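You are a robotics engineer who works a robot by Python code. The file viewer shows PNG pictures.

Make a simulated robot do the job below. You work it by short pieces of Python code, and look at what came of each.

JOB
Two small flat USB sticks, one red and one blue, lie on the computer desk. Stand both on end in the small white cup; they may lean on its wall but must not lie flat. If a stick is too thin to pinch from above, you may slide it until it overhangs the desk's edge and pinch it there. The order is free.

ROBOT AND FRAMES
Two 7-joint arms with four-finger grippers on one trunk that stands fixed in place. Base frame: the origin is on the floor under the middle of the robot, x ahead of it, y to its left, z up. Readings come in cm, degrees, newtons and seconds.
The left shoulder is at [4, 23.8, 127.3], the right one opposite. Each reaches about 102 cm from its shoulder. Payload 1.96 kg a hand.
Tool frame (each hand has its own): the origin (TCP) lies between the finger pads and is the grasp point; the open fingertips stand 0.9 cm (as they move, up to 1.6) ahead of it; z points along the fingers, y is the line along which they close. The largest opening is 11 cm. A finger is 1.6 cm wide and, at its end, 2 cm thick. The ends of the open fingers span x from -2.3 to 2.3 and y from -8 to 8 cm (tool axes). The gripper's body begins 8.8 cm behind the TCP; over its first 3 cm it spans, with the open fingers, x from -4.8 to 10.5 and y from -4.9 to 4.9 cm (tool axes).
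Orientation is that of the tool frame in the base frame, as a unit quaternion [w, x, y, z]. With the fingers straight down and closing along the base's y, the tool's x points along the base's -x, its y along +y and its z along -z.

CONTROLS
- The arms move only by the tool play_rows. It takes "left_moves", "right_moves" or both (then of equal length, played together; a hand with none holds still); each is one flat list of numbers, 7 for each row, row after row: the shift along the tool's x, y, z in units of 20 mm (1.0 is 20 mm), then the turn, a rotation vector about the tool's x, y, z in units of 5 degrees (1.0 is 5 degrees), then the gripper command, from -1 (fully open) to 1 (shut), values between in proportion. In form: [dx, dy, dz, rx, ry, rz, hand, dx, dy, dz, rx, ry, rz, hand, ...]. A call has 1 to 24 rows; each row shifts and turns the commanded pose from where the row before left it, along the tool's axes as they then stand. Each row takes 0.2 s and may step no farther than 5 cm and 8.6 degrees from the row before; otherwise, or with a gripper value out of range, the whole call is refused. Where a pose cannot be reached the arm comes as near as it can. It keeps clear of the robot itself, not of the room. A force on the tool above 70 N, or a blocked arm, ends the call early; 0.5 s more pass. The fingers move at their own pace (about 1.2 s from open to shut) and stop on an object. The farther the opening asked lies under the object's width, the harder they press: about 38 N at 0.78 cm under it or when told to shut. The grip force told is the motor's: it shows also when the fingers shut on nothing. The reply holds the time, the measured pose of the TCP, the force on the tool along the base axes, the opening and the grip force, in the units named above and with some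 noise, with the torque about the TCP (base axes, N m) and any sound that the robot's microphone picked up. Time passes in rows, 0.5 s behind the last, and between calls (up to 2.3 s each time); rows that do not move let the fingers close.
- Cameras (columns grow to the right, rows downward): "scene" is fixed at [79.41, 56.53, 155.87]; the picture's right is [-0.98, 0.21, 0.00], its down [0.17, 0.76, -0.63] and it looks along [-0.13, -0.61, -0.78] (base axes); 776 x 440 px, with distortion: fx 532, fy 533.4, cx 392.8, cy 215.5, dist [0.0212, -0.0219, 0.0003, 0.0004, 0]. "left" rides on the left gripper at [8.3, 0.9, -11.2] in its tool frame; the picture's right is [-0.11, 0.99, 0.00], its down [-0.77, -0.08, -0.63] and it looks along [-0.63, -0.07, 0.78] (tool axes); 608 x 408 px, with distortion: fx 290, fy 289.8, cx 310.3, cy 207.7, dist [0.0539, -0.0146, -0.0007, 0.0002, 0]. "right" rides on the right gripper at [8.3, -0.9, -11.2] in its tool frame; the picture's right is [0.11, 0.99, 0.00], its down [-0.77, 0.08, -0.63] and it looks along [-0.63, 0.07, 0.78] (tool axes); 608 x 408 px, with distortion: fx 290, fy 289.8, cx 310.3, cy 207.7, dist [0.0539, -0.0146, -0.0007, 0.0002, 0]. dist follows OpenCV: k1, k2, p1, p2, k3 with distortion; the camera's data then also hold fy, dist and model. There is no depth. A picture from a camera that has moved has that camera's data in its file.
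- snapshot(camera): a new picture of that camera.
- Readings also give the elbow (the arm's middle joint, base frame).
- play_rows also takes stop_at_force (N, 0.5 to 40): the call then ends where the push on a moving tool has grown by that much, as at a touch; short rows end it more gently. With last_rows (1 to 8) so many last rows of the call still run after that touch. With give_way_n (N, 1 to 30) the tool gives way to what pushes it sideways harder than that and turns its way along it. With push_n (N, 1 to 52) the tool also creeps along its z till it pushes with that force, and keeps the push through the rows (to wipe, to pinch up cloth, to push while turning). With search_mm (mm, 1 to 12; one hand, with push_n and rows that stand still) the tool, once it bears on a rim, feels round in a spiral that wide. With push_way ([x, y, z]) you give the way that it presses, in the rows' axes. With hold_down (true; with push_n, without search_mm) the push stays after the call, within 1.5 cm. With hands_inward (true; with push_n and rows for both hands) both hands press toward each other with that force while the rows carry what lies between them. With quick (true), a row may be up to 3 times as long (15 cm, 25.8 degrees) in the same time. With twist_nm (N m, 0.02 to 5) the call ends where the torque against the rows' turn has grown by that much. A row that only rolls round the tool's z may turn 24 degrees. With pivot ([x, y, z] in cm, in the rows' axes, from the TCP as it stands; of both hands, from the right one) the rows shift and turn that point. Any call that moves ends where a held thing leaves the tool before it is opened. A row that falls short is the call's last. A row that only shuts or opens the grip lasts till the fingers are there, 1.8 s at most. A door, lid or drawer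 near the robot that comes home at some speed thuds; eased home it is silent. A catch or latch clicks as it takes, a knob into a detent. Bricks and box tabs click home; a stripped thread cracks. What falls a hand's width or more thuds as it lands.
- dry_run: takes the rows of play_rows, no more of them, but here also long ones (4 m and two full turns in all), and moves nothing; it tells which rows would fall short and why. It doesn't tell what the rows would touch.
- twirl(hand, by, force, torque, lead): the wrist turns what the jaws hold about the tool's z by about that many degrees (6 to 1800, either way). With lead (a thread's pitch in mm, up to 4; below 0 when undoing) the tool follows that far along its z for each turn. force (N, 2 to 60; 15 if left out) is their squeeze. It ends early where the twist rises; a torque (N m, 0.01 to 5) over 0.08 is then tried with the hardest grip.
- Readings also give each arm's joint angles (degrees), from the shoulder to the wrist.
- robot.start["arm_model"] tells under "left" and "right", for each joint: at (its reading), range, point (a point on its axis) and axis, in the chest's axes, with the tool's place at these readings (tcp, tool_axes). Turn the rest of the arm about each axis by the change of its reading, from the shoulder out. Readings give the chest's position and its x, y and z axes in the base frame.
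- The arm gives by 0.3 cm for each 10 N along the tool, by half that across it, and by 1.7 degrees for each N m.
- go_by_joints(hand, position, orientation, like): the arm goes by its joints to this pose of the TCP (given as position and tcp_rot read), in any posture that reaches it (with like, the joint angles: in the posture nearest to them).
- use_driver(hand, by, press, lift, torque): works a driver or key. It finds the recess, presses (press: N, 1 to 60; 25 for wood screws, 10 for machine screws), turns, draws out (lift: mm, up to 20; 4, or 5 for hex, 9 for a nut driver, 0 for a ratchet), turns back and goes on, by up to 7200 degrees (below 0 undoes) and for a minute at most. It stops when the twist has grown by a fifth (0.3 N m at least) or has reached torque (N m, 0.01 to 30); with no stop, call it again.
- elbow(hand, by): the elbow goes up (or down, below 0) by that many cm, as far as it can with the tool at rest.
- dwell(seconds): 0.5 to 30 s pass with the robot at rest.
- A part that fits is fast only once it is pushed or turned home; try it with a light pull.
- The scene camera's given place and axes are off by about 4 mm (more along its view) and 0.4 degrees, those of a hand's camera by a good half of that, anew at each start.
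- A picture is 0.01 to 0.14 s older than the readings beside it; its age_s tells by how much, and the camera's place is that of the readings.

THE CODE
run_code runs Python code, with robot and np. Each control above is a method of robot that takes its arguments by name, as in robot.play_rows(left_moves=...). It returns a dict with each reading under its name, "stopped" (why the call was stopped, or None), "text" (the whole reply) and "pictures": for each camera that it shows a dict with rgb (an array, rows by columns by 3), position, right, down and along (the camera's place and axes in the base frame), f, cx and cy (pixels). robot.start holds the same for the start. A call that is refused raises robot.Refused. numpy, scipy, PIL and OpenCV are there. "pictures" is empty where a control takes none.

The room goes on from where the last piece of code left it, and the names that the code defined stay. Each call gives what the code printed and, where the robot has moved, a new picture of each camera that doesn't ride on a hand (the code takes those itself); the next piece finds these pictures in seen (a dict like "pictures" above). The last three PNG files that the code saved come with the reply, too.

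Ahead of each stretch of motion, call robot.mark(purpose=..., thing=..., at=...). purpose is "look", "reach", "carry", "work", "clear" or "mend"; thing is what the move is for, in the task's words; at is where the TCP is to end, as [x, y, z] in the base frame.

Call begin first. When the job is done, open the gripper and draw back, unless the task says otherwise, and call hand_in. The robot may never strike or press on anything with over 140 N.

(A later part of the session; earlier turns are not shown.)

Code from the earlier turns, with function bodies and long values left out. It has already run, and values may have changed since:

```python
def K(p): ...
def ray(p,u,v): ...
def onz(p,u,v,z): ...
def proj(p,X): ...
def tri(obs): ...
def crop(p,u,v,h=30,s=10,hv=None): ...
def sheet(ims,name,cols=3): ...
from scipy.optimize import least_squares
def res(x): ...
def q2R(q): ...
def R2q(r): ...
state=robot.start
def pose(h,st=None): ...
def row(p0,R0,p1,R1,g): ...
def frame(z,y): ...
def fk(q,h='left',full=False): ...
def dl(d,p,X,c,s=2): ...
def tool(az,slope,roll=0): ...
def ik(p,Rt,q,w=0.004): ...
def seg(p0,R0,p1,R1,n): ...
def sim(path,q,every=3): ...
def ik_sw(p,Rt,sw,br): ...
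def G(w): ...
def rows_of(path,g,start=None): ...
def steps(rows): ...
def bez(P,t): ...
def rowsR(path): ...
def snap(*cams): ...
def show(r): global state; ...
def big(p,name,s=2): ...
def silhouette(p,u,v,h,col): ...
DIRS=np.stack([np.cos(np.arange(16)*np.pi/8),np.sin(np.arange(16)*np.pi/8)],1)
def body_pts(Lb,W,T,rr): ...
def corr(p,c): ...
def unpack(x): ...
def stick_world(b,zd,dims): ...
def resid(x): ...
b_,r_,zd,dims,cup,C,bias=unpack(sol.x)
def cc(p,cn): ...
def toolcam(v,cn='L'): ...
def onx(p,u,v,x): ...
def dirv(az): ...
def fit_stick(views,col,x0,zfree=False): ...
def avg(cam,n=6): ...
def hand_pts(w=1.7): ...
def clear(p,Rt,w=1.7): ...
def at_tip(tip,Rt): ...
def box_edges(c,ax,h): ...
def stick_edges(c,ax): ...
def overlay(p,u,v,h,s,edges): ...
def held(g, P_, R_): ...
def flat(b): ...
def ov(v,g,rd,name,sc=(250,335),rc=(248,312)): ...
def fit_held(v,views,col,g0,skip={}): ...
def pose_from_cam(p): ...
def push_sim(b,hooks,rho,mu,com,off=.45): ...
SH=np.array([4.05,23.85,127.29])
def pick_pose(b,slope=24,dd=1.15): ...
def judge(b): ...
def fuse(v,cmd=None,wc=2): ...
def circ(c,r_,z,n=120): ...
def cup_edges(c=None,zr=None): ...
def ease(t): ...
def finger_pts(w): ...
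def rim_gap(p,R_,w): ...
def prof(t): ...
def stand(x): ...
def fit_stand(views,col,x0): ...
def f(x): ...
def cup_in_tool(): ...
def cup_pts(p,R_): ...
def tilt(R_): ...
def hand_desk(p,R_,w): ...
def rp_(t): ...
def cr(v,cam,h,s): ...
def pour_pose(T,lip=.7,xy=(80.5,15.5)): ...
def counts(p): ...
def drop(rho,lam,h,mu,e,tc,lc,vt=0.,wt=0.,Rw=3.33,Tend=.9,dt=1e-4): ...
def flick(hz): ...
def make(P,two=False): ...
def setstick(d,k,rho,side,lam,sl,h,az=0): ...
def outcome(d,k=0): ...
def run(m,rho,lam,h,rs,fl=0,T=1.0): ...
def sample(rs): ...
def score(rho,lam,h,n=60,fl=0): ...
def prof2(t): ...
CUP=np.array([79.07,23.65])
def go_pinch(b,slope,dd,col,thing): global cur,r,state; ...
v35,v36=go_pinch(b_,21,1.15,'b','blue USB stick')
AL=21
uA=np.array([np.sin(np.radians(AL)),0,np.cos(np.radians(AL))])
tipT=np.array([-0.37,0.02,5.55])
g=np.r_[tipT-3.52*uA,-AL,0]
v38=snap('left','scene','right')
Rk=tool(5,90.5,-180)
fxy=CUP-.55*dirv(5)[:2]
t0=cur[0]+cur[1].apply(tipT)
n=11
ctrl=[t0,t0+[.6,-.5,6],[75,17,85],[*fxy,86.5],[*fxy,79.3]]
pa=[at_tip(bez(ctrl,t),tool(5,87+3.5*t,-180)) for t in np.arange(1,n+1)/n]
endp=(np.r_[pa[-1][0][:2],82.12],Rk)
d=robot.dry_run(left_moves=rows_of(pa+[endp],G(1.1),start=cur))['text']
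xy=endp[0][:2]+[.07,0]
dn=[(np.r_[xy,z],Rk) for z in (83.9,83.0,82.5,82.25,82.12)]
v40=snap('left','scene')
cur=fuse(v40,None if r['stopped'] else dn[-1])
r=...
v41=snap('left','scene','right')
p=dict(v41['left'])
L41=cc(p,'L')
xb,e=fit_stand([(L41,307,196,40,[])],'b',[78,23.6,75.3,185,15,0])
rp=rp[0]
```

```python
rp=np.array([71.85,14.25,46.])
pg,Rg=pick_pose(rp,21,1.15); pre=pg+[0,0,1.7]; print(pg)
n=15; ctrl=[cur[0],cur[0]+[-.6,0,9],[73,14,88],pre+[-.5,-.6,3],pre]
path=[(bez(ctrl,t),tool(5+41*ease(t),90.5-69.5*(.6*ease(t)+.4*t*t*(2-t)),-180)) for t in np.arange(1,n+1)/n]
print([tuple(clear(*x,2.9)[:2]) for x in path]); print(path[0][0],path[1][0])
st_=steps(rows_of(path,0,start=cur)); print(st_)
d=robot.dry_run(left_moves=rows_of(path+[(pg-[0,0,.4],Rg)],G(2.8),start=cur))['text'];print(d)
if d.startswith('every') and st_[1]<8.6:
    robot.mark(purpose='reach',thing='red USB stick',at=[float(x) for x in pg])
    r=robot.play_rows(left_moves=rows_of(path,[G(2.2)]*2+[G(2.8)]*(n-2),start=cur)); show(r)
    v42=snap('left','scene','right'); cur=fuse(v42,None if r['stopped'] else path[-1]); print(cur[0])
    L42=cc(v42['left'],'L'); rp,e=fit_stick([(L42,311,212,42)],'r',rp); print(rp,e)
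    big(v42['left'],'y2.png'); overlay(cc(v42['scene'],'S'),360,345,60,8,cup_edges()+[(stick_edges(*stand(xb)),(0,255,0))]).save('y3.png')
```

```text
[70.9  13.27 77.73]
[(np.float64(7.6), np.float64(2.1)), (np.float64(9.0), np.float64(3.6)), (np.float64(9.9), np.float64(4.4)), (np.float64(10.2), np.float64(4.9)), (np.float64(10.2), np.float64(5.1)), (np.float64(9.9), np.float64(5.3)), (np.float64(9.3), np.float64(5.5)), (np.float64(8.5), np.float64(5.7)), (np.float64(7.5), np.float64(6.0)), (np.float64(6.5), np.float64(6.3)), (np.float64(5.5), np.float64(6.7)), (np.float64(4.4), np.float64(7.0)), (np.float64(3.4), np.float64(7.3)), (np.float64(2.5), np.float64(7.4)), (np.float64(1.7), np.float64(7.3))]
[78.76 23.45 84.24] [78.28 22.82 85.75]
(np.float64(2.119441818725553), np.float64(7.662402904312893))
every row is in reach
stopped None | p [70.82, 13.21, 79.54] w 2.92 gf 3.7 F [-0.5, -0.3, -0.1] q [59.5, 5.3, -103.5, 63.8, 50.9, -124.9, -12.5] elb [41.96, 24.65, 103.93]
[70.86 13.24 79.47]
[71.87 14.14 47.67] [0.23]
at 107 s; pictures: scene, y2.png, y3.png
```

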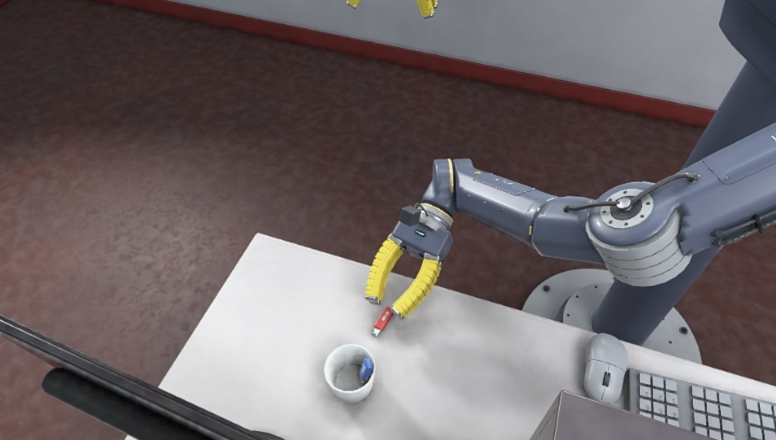

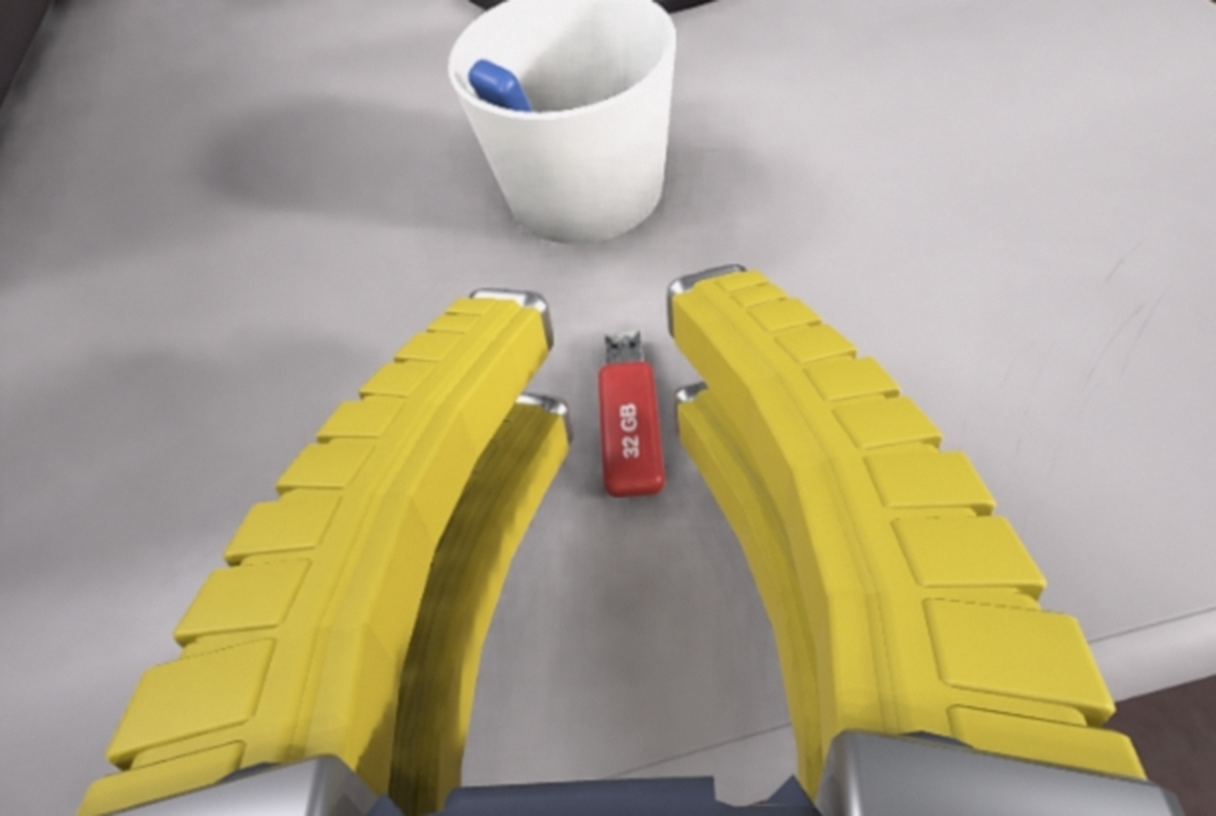

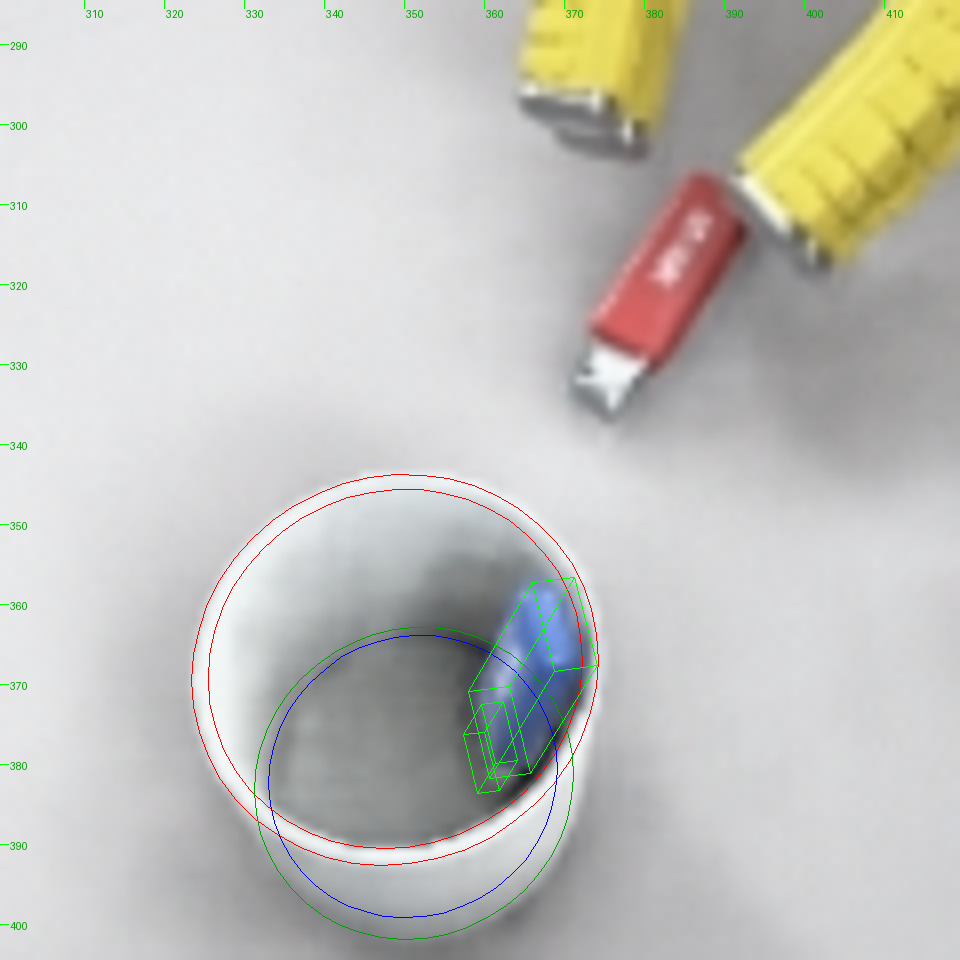

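```python
v43,v44=go_pinch(rp,21,1.15,'r','red USB stick')
sheet([crop(v43['left'],312,200,70,6),crop(v44['left'],312,200,70,6)],'y4.png',2)
```

```text
stopped in row 9 (left hand): the force on the tool changed by as much as was asked; the commanded pose now lies on the row's line, as far along as the tool got [71.1, 13.01, 77.54] [0.1, 0.2, 0.3]
[71.14 13.07 77.52] [71.96 14.12 47.51] end in tool [-2.2 -0.1 -0.1]
stopped stopped in row 1 (left hand): the held thing left the tool; the commanded pose is now the measured one | p [71.09, 13.01, 77.54] w 2.04 gf 4.7 F [0.1, 0.6, 0.8] q [58.3, 3.0, -104.3, 58.2, 49.4, -121.3, -13.5] elb [41.55, 23.05, 103.3]
clock: 110.6
left_position: [71.09, 13.01, 77.54]
left_tcp_rot: [-0.228, 0.754, 0.333, 0.518]
left_wrist_force: [0.1, 0.6, 0.8]
left_ft_torque: [-0.04, 0.01, 0.0]
left_width: 2.04
left_grasp_force: 4.7
left_joint angles: [58.3, 3.0, -104.3, 58.2, 49.4, -121.3, -13.5]
left_elbow: [41.55, 23.05, 103.3]
right_position: [59.97, -32.98, 104.85]
right_tcp_rot: [0.001, -0.517, 0.856, 0.0]
right_wrist_force: [-0.4, 0.3, 0.7]
right_ft_torque: [0.0, 0.02, 0.02]
right_width: 11.01
right_grasp_force: 0.0
right_joint angles: [85.0, 50.9, -82.1, 98.7, 126.0, -115.7, 23.7]
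right_elbow: [34.47, -56.07, 125.25]
left joints allow a turn about the tool's z of: [170.0, -230.0]
chest position: [0.05, 0.02, 127.29]
chest axes: [[1.0, 0.0, 0.0], [0.0, 1.0, 0.0], [0.0, 0.0, 1.0]]
stopped in row 1 (left hand): the held thing left the tool; the commanded pose is now the measured one
at 111 s; pictures: scene, y4.png
```

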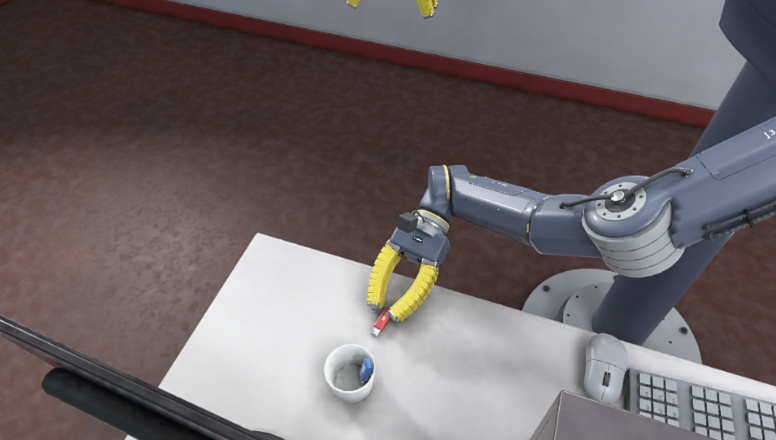

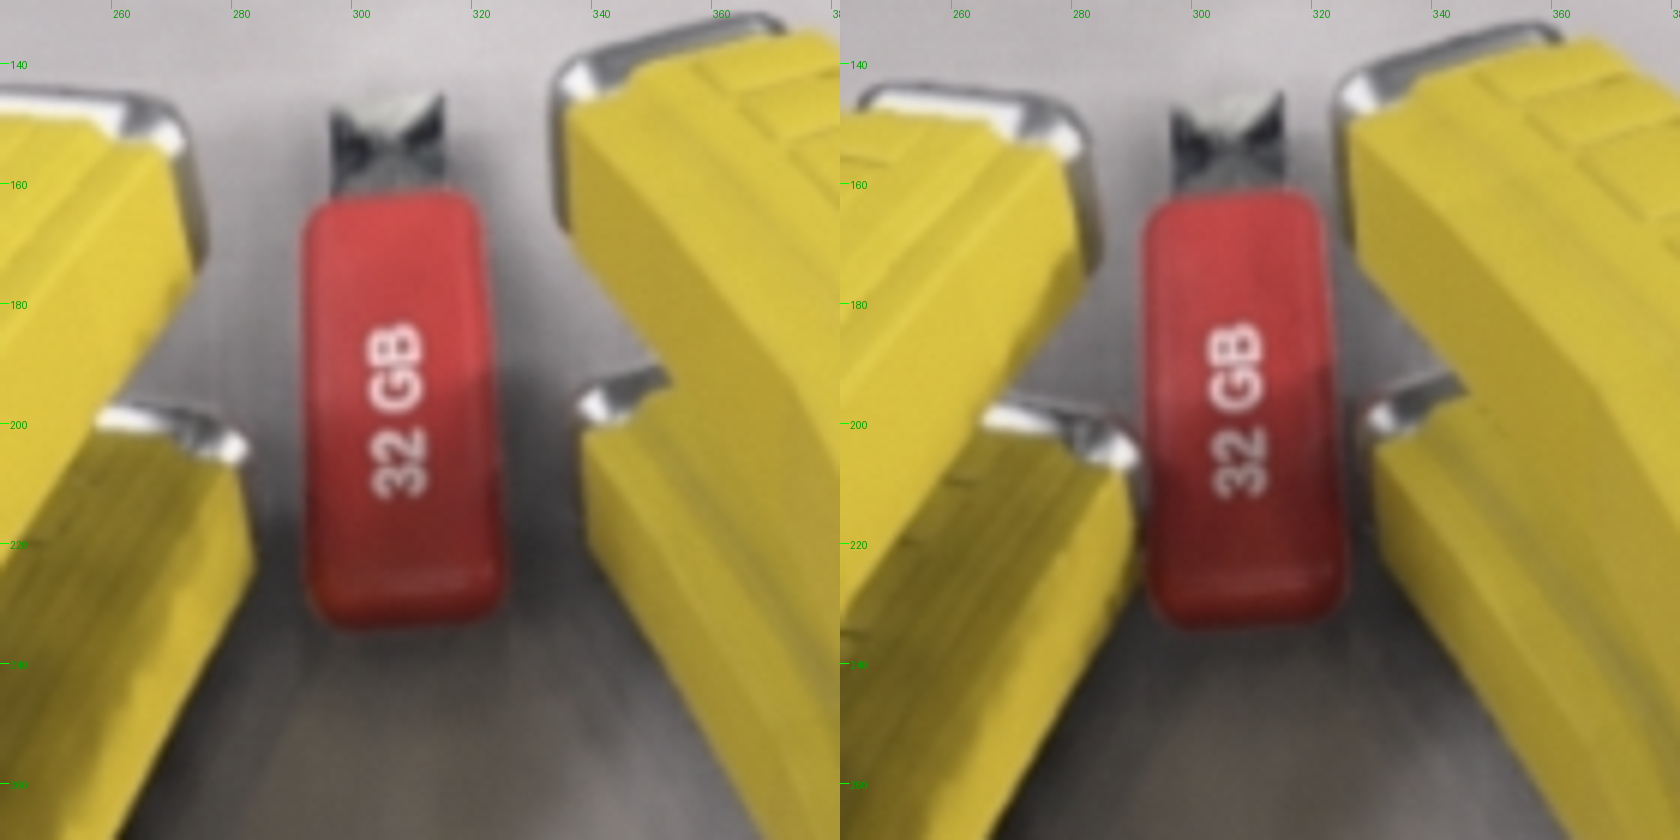

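```python
r=robot.play_rows(left_moves=[0,-.05,0,0,0,0,G(1.5),0,0,0,0,0,0,G(1.1),0,0,0,0,0,0,G(1.1)]); show(r)
v45=snap('left','scene'); cur=fuse(v45,(cur[0]+cur[1].apply([0,-.1,0]),cur[1])); print(cur[0])
sheet([crop(v45['left'],312,200,70,6),crop(v36['left'],312,200,70,6)],'y5.png',2)
```

```text
stopped None | p [70.96, 13.27, 77.61] w 1.63 gf 21.1 F [-0.9, -0.7, 1.2] q [58.2, 3.2, -104.2, 58.6, 49.4, -121.7, -13.3] elb [41.17, 23.1, 102.8]
[70.98 13.17 77.54]
at 112 s; pictures: scene, y5.png
```

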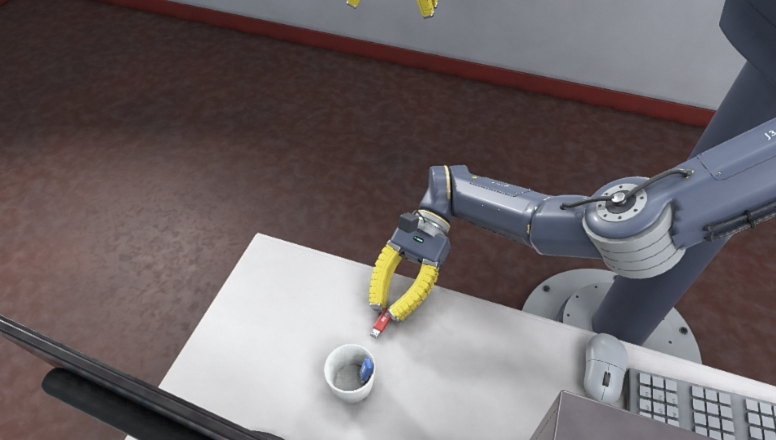

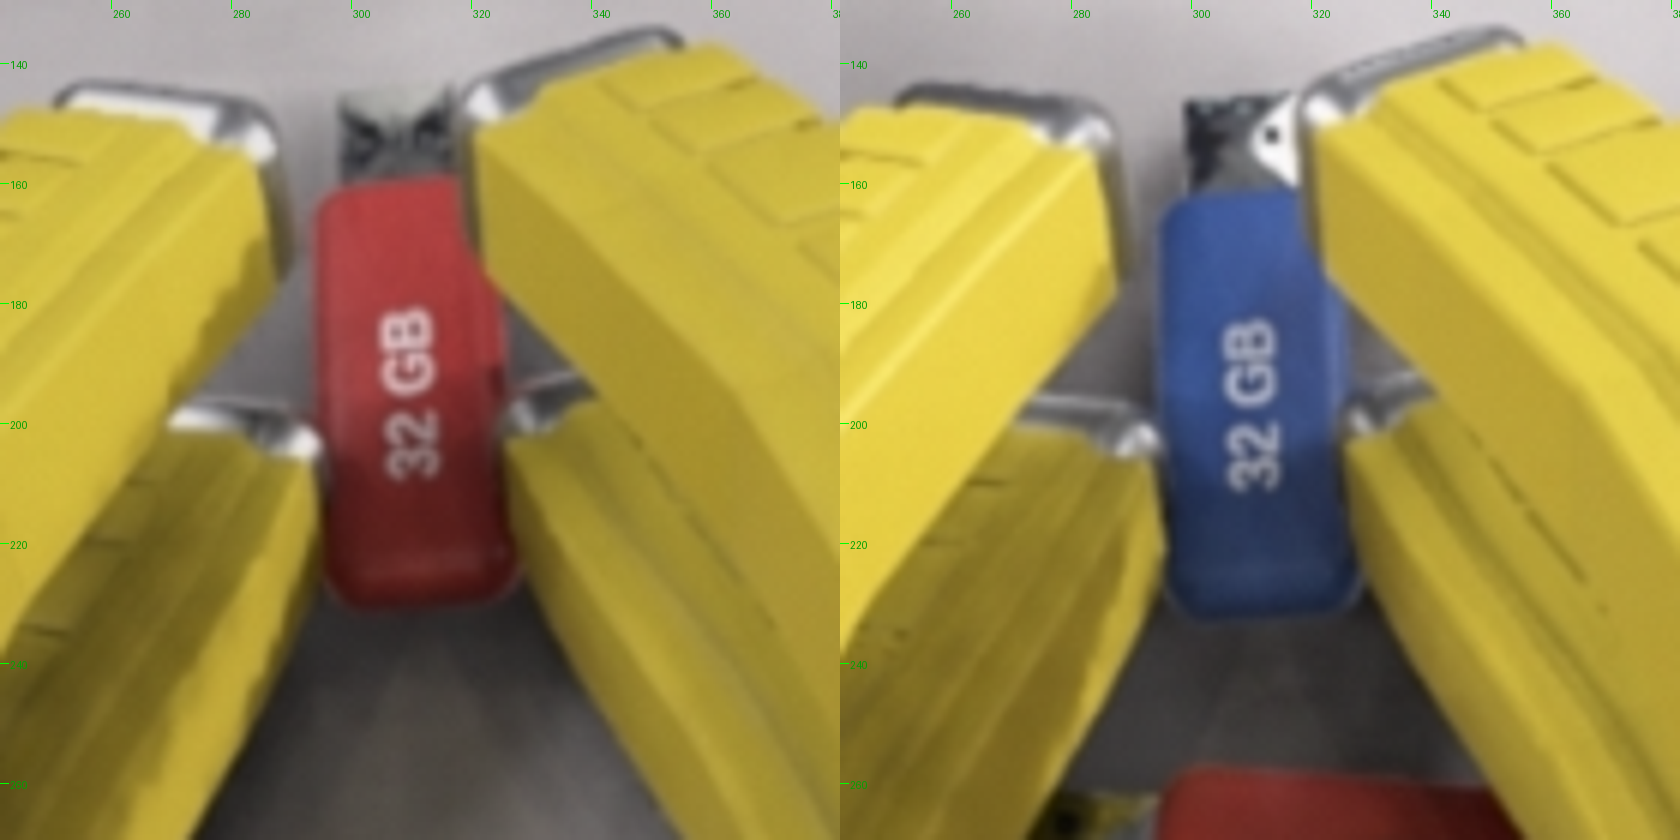

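```python
tipT=np.array([-0.33,0.0,5.66]); g=np.r_[tipT-3.52*uA,-AL,0]
Rk=tool(2,89.5,-360); fxy=CUP+.42*dirv(2)[:2]; t0=cur[0]+cur[1].apply(tipT); n=23
ctrl=[t0,t0+[-.2,-.2,8],[76.5,18,86],[*fxy,88],[*fxy,79.4]]
def pr3(t): return np.clip((t-.04)/.92,0,1)
pa=[at_tip(bez(ctrl,t),tool(47.6-45.6*pr3(t),21+68.5*min(1,pr3(t)*1.05),-180-180*pr3(t))) for t in np.arange(1,n+1)/n]
for p_,R_ in pa[::2]: 
    tp=p_+R_.apply(tipT); print(tp,round(np.linalg.norm(tp[:2]-CUP),1),clear(p_,R_))
endp=(np.r_[pa[-1][0][:2],82.12],Rk); st_=steps(rows_of(pa,0,start=cur)); print(st_,endp[0]+Rk.apply(tipT))
d=robot.dry_run(left_moves=rows_of(pa+[endp],G(1.1),start=cur))['text'];print(d)
q=sim(pa+[endp],np.array(state['left_joint angles']),4)
```

```text
[74.46 16.96 76.54] 8.1 [ 1.1  7.2 25.3]
[74.6  17.04 78.88] 8.0 [ 3.4  7.2 24.7]
[74.91 17.3  80.83] 7.6 [ 5.5  7.3 23.9]
[75.37 17.75 82.43] 7.0 [ 7.6  7.4 22.2]
[75.94 18.39 83.67] 6.1 [ 9.5  7.5 20.4]
[76.58 19.18 84.55] 5.1 [11.2  7.7 18.4]
[77.26 20.09 85.05] 4.0 [12.1  7.7 16.8]
[77.92 21.06 85.11] 2.8 [12.5  7.7 15. ]
[78.53 22.01 84.68] 1.7 [12.6  7.5 13.2]
[79.02 22.84 83.65] 0.8 [12.2  6.8 10.9]
[79.36 23.43 81.94] 0.4 [10.9  5.5  8.7]
[79.49 23.66 79.4 ] 0.4 [8.4 2.9 8.2]
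(np.float64(1.5494019708428244), np.float64(8.61508684333669)) [79.49 23.66 76.46]
every row is in reach
3 [71.11 14.2  83.11] [  60.   14.  -93.   78.   51. -122.    2.] err 0.00 elb [ 42.  31. 105.] wr [56.  1. 95.]
7 [72.21 16.21 87.21] [  60.   22.  -81.   87.   55. -113.   14.] err 0.00 elb [ 41.  37. 107.] wr [ 59.   8. 103.]
11 [74.07 18.74 89.67] [  60.   25.  -69.   85.   66. -106.   25.] err 0.00 elb [ 41.  40. 108.] wr [ 63.  14. 109.]
15 [76.31 21.29 90.29] [  62.   24.  -61.   73.   79. -105.   36.] err 0.00 elb [ 42.  39. 109.] wr [ 70.  19. 112.]
19 [78.49 23.19 88.51] [  66.   17.  -57.   48.   89. -108.   47.] err 0.00 elb [ 44.  34. 112.] wr [ 77.  23. 111.]
23 [79.11 23.65 82.12] [ 67.   9. -58.  26.  85. -97.  44.] err 0.00 elb [ 45.  28. 112.] wr [ 79.  24. 105.]
at 112 s; pictures: scene
```

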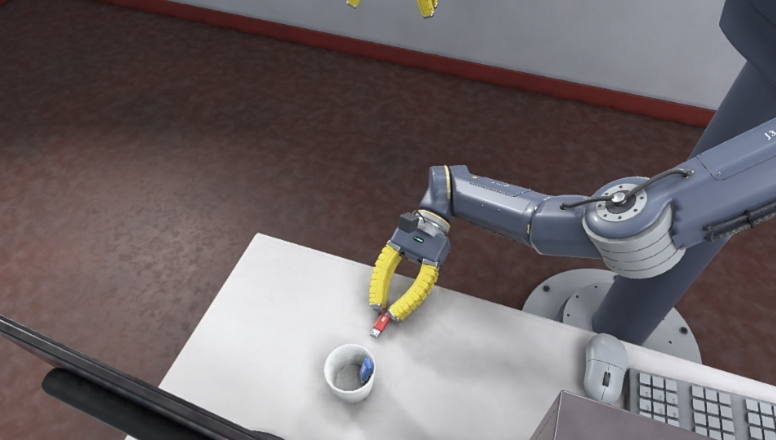

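```python
n=24
pa=[at_tip(bez(ctrl,t),tool(47.6-45.6*pr3(t),21+68.5*min(1,pr3(t)*1.05),-180-180*pr3(t))) for t in np.arange(1,n+1)/n]
print(steps(rows_of(pa,0,start=cur)))
robot.mark(purpose='carry',thing='red USB stick',at=[float(x) for x in endp[0]])
r=robot.play_rows(left_moves=rows_of(pa,G(1.1),start=cur)); show(r)
v46=snap('left','scene','right'); cur=fuse(v46,None if r['stopped'] else pa[-1]); print(cur[0]+cur[1].apply(tipT))
E=cup_edges()+[(stick_edges(*held(g,*cur)),(0,255,0)),(stick_edges(*stand(xb)),(255,255,0))]
sheet([overlay(cc(v46['left'],'L'),305,160,90,4,E),overlay(cc(v46['scene'],'S'),350,367,36,10,E),overlay(cc(v46['right'],'R'),321,328,30,12,E)],'z1.png')
```

```text
(np.float64(1.4915185046479036), np.float64(8.263233452414843))
stopped None | p [79.31, 23.57, 85.15] w 1.63 gf 21.1 F [0.7, 1.0, -0.2] q [67.5, 11.6, -55.7, 32.8, 86.0, -103.4, 49.8] elb [45.42, 30.13, 112.29]
[79.53 23.64 79.46]
at 117 s; pictures: scene
```

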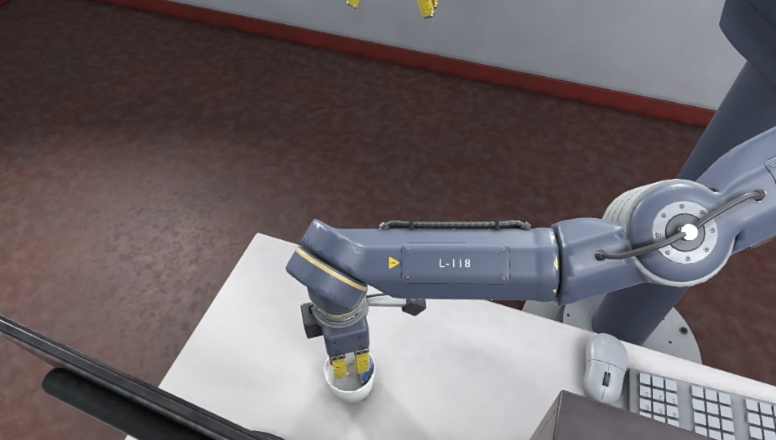

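View /workdir/runs/start0/z1.png

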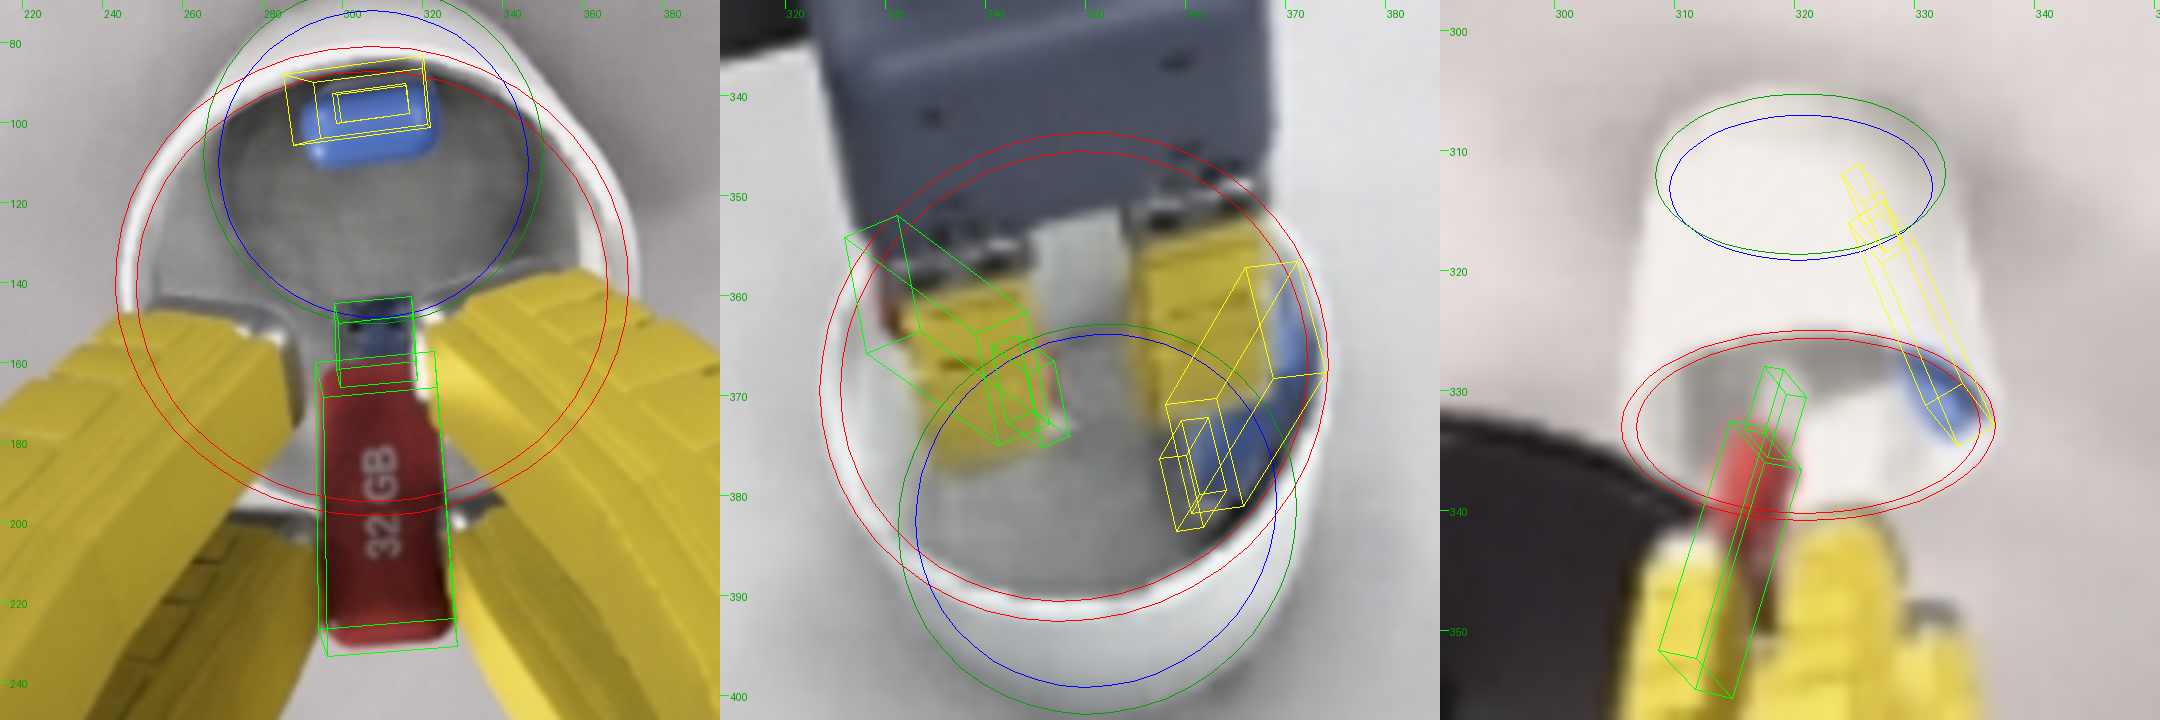

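```python
L46=cc(v46['left'],'L'); S42=cc(v42['scene'],'S')
def fit_stand2(views,col,x0):
    sp=[(silhouette(p,u,w,h,col)@DIRS.T).max(0) for p,u,w,h,_ in views]
    def f(x):
        c_,ax=stand(x); X=body_pts(*dims)@ax.T+c_; out=[]
        for (p,u,w,h,wt),s_ in zip(views,sp): out+=list(wt*((proj(p,X)@DIRS.T).max(0)-.1-s_))
        return np.r_[out,(x[2]-75.35)/.15]
    s=least_squares(f,x0,loss='soft_l1'); return s.x,s.fun
xb,e=fit_stand2([(L41,307,196,40,.4),(L46,307,100,26,.5),(S42,366,369,16,1.)],'b',xb); print(xb,np.abs(e).max())
c_,ax=stand(xb); top=np.array([c_-ax[:,0]*2.22+ax[:,1]*a*.89+ax[:,2]*b*.425 for a in(-1,1) for b in(-1,1)]); print(top)
print(Rk.inv().apply(top-np.r_[pa[-1][0][:2],82.12]))
```

```text
[ 77.65  23.79  75.54 180.81  15.14   1.96] 1.498198195716327
[[76.52 24.68 81.18]
 [75.7  24.64 80.96]
 [76.6  22.9  81.2 ]
 [75.78 22.86 80.98]]
[[ 2.56  1.12  0.92]
 [ 3.39  1.1   1.13]
 [ 2.54 -0.66  0.9 ]
 [ 3.36 -0.68  1.11]]
at 117 s; pictures: none, as the robot has not moved
```

```python
xy=pa[-1][0][:2]+[.03,.04]
dn=[(np.r_[xy,z],Rk) for z in (84.0,83.05,82.55,82.28,82.14)]
r=robot.play_rows(left_moves=rows_of(dn,G(1.1),start=cur),stop_at_force=2.2); show(r)
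v47=snap('left','scene'); cur=fuse(v47,None if r['stopped'] else dn[-1]); print(cur[0],cur[0]+cur[1].apply(tipT))
if r['stopped'] is None:
    robot.mark(purpose='clear',thing='red USB stick',at=[float(x) for x in cur[0]])
    r=robot.play_rows(left_moves=[0,0,0,0,0,0,G(1.45),0,0,0,0,0,0,G(2.2)]); show(r)
v48=snap('left','scene','right')
sheet([crop(v47['left'],305,170,90,4),crop(v48['left'],305,170,90,4),crop(v48['scene'],350,367,36,10),crop(v48['right'],321,328,30,12)],'z2.png',2)
```

```text
stopped None | p [79.23, 23.7, 82.26] w 1.63 gf 20.8 F [0.0, 0.3, 0.6] q [67.4, 8.8, -55.9, 24.6, 83.0, -97.0, 43.5] elb [45.38, 27.77, 111.88]
[79.19 23.7  82.12] [79.57 23.73 76.46]
stopped None | p [79.21, 23.7, 82.23] w 2.33 gf 4.4 F [-0.5, 0.2, -1.1] q [67.4, 8.8, -55.8, 24.4, 83.1, -97.0, 43.2] elb [45.38, 27.77, 111.88]
at 120 s; pictures: scene, z2.png
```

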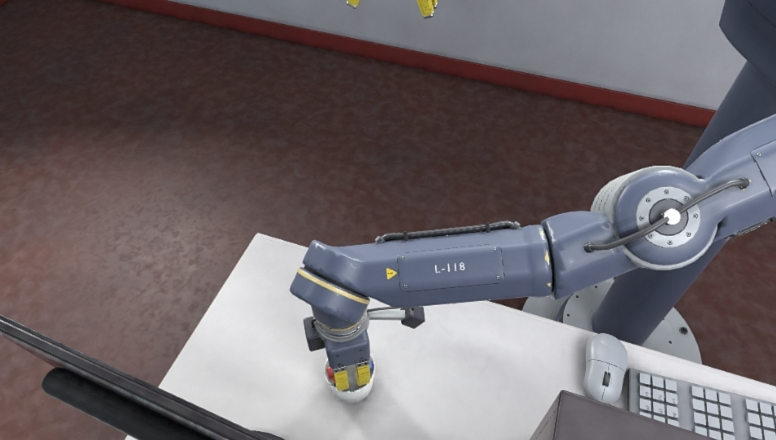

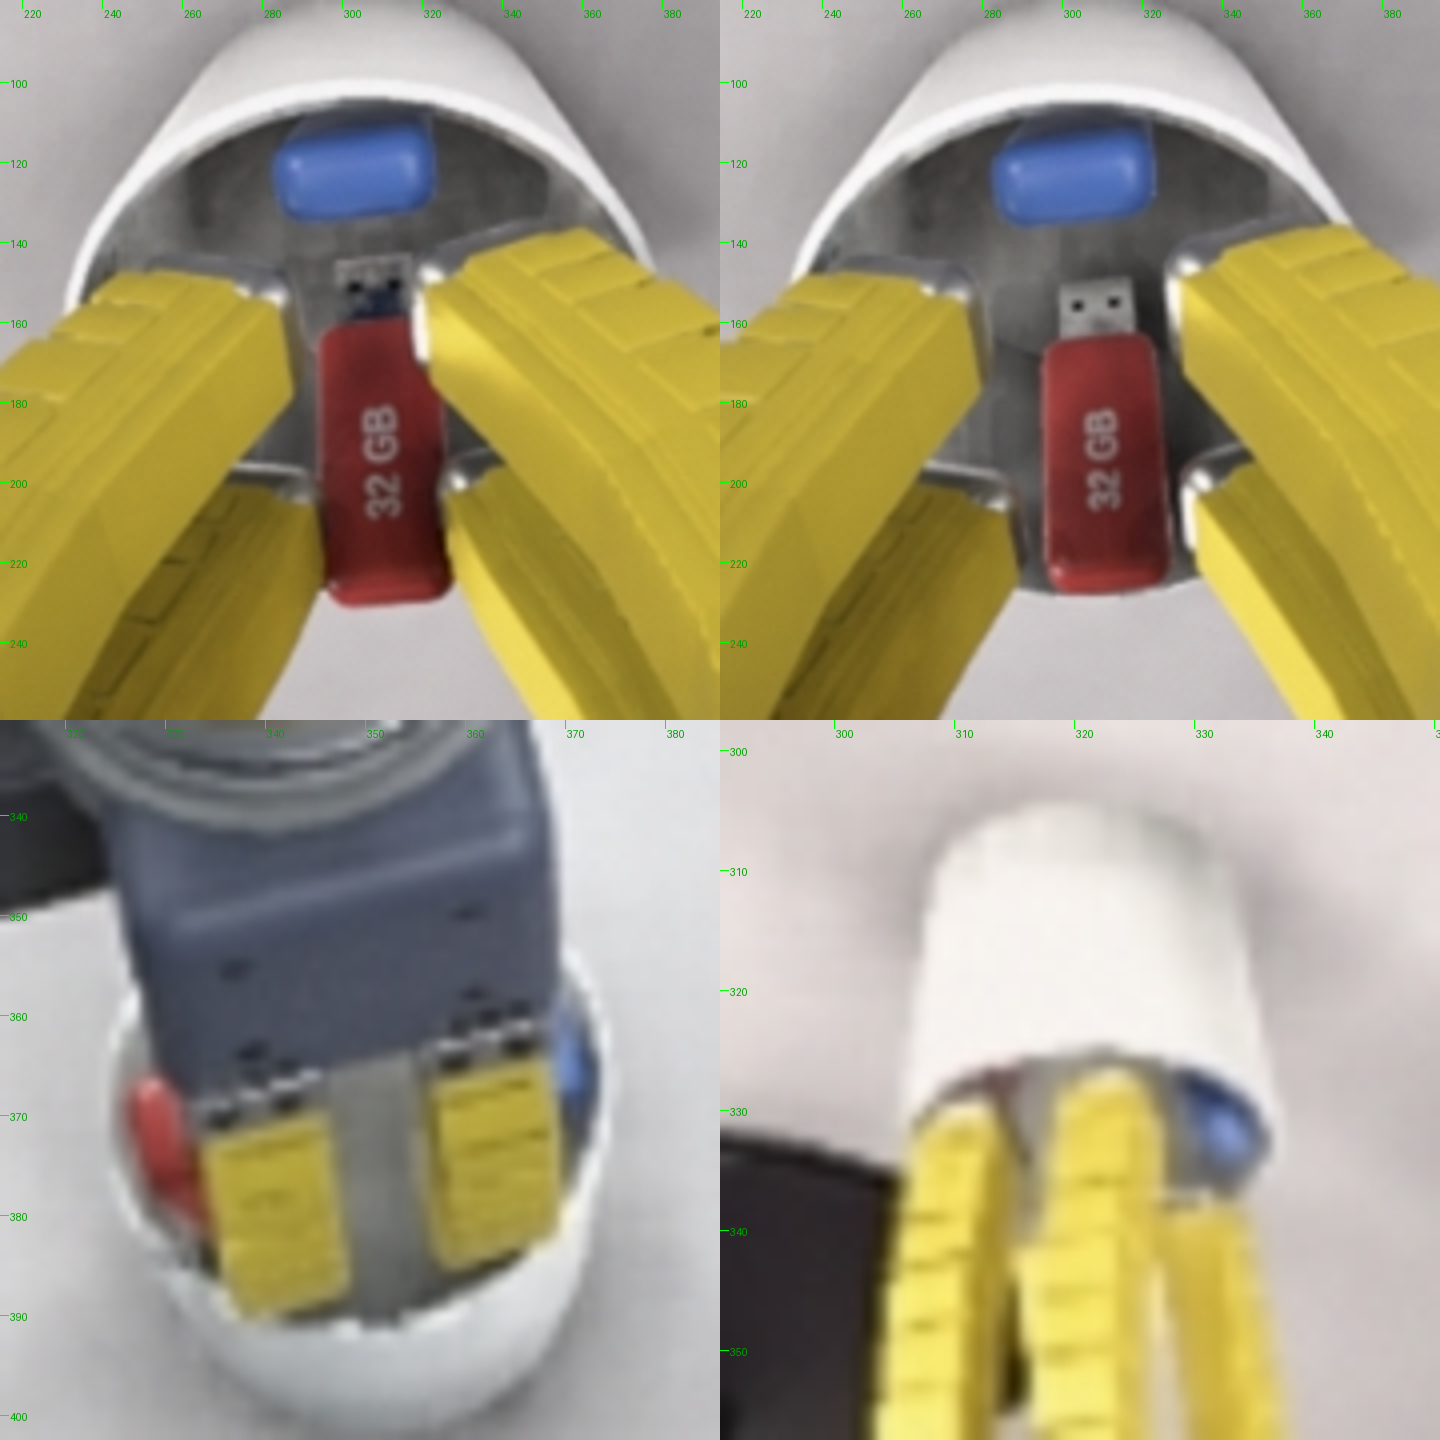

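```python
fin=np.array([71,11,96.]); n=9
path=[(bez([cur[0],cur[0]+[0,0,8],cur[0]+[-3,-3,13],fin],t),tool(2+8*t,89.5-9.5*t*t,-360)) for t in np.arange(1,n+1)/n]
print([x[0] for x in path[:3]],steps(rows_of(path,0,start=cur)))
q=sim(path,np.array(state['left_joint angles']),3)
d=robot.dry_run(left_moves=rows_of(path,-1,start=cur))['text'];print(d)
if d.startswith('every'):
    robot.mark(purpose='clear',thing='red and blue USB sticks in the white cup',at=[float(x) for x in fin])
    r=robot.play_rows(left_moves=rows_of(path,[G(2.2),G(2.2),G(5),G(8)]+[-1]*5,start=cur)); show(r)
    v49=snap('left','scene','right'); cur=fuse(v49,path[-1])
    big(v49['left'],'z3.png'); sheet([crop(v49['scene'],350,370,36,10),crop(v49['right'],321,325,30,12)],'z4.png',2)
```

```text
[array([79.08, 23.59, 84.67]), array([78.76, 23.22, 87.  ]), array([78.22, 22.57, 89.08])] (np.float64(3.443694915579265), np.float64(2.1829774315830117))
2 [78.22 22.57 89.08] [  67.   15.  -55.   45.   90. -111.   63.] err 0.00 elb [ 45.  33. 112.] wr [ 78.  23. 112.]
5 [75.43 18.61 93.79] [  67.   19.  -58.   63.   96. -119.   82.] err 0.00 elb [ 44.  36. 112.] wr [ 74.  18. 116.]
8 [71. 11. 96.] [  67.   19.  -63.   79.   97. -123.  103.] err 0.00 elb [ 44.  35. 112.] wr [ 67.  10. 118.]
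every row is in reach
stopped None | p [70.9, 11.08, 96.03] w 10.98 gf 0.1 F [1.0, -0.3, -0.1] q [67.3, 18.9, -63.5, 79.3, 97.7, -121.8, 102.6] elb [43.84, 35.42, 112.07]
at 122 s; pictures: scene, z3.png, z4.png
```

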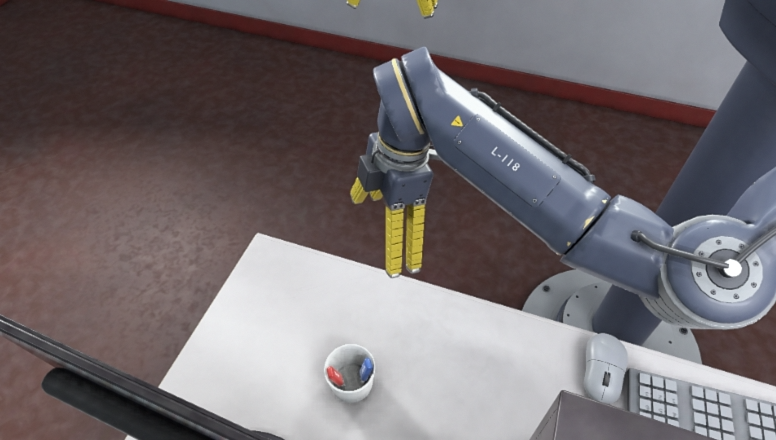

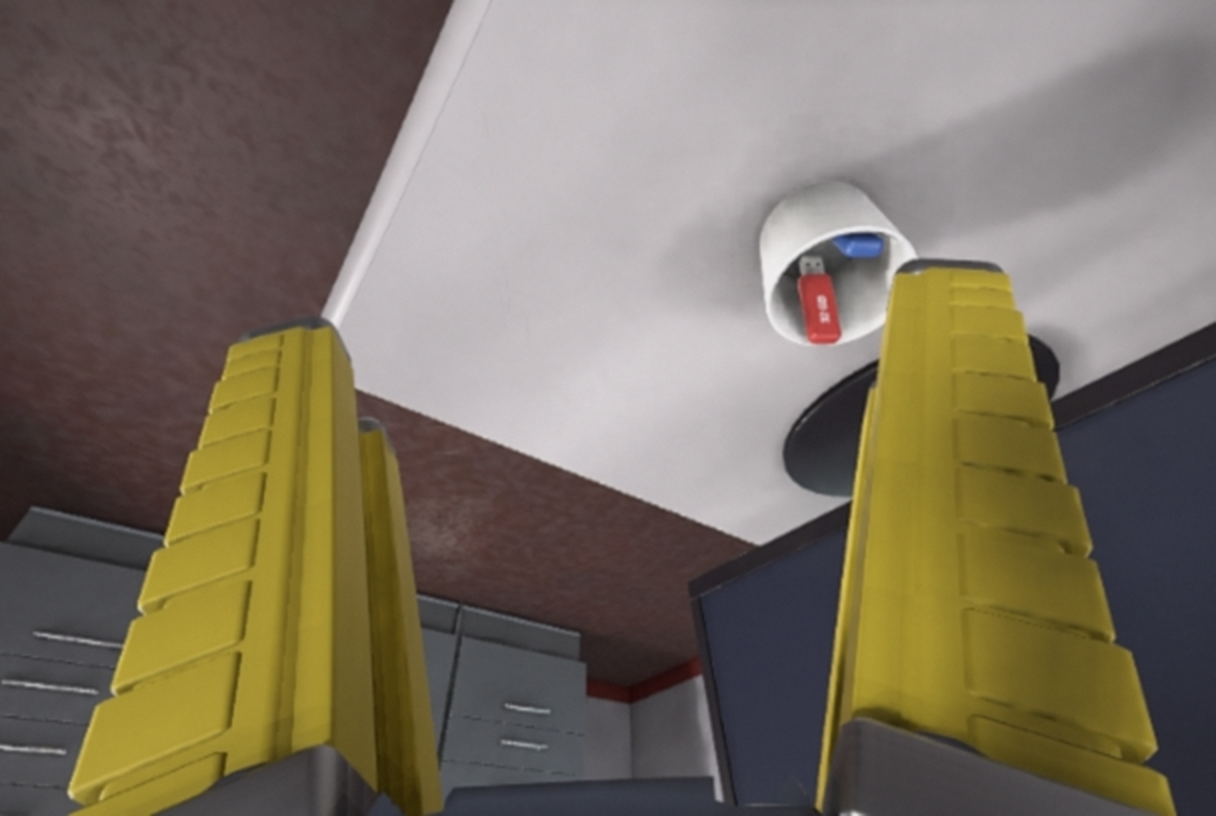

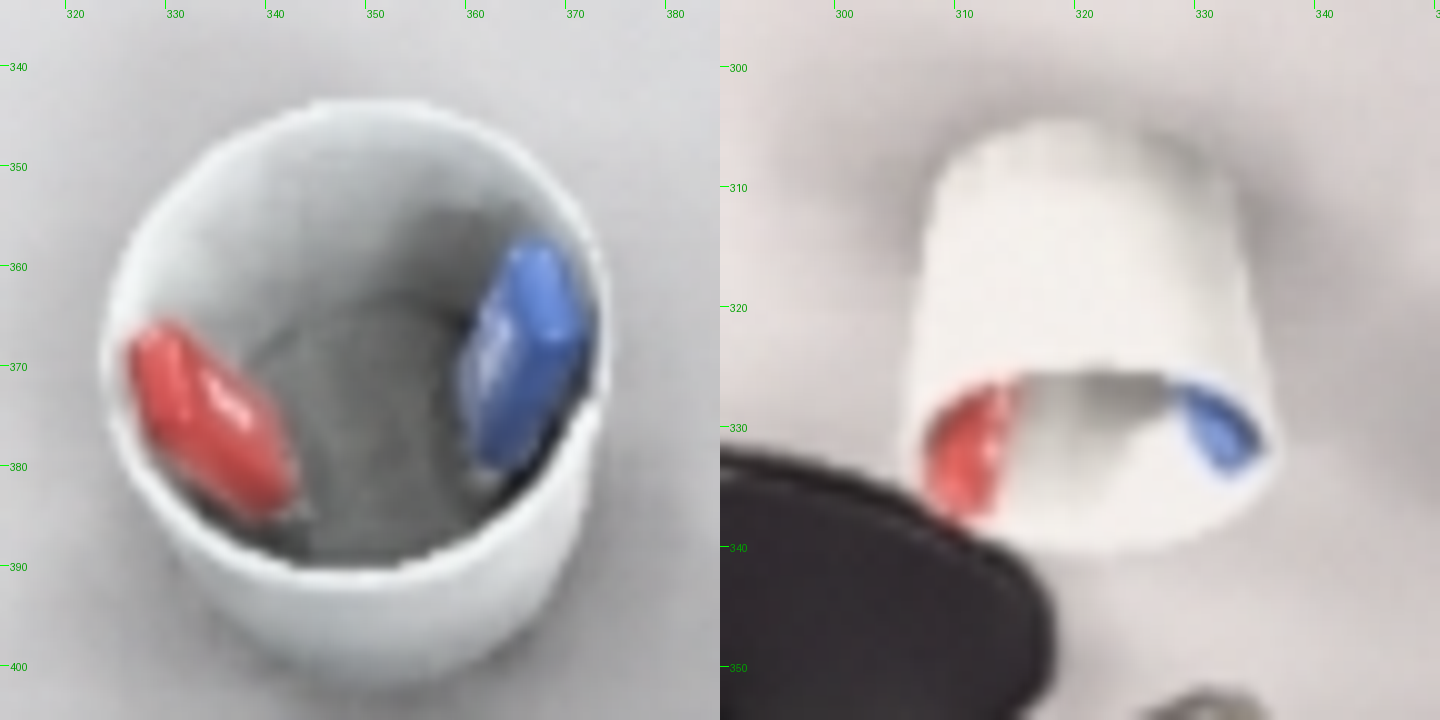

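```python
from PIL import Image
import numpy as np
outs=[]
for cam in ["scene","left"]:
    r=robot.snapshot(camera=cam)
    p=r["pictures"][cam]
    rgb=np.asarray(p["rgb"]).astype(np.uint8)
    im=Image.fromarray(rgb)
    im.resize((im.width*2,im.height*2),Image.LANCZOS).save(f"final_{cam}.png")
    # crop about the cup
    P=np.array([79.1,23.65,80.0])
    d=P-np.array(p["position"])
    u=p["cx"]+p["f"]*d@np.array(p["right"])/(d@np.array(p["along"]))
    v=p["cy"]+p["f"]*d@np.array(p["down"])/(d@np.array(p["along"]))
    print(cam,u,v)
    h=50 if cam=="scene" else 80
    outs.append(im.crop((int(u-h),int(v-h),int(u+h),int(v+h))).resize((700,700),Image.LANCZOS))
S=Image.new("RGB",(1400,700))
for i,o in enumerate(outs): S.paste(o,(700*i,0))
S.save("final_crops.png")
print(r["text"][:1500])
```

```text
scene 347.94728457434803 366.6927849160482
left 418.71687617765383 143.96348255803915
taken
at 122 s; pictures: final_scene.png, final_left.png, final_crops.png
```

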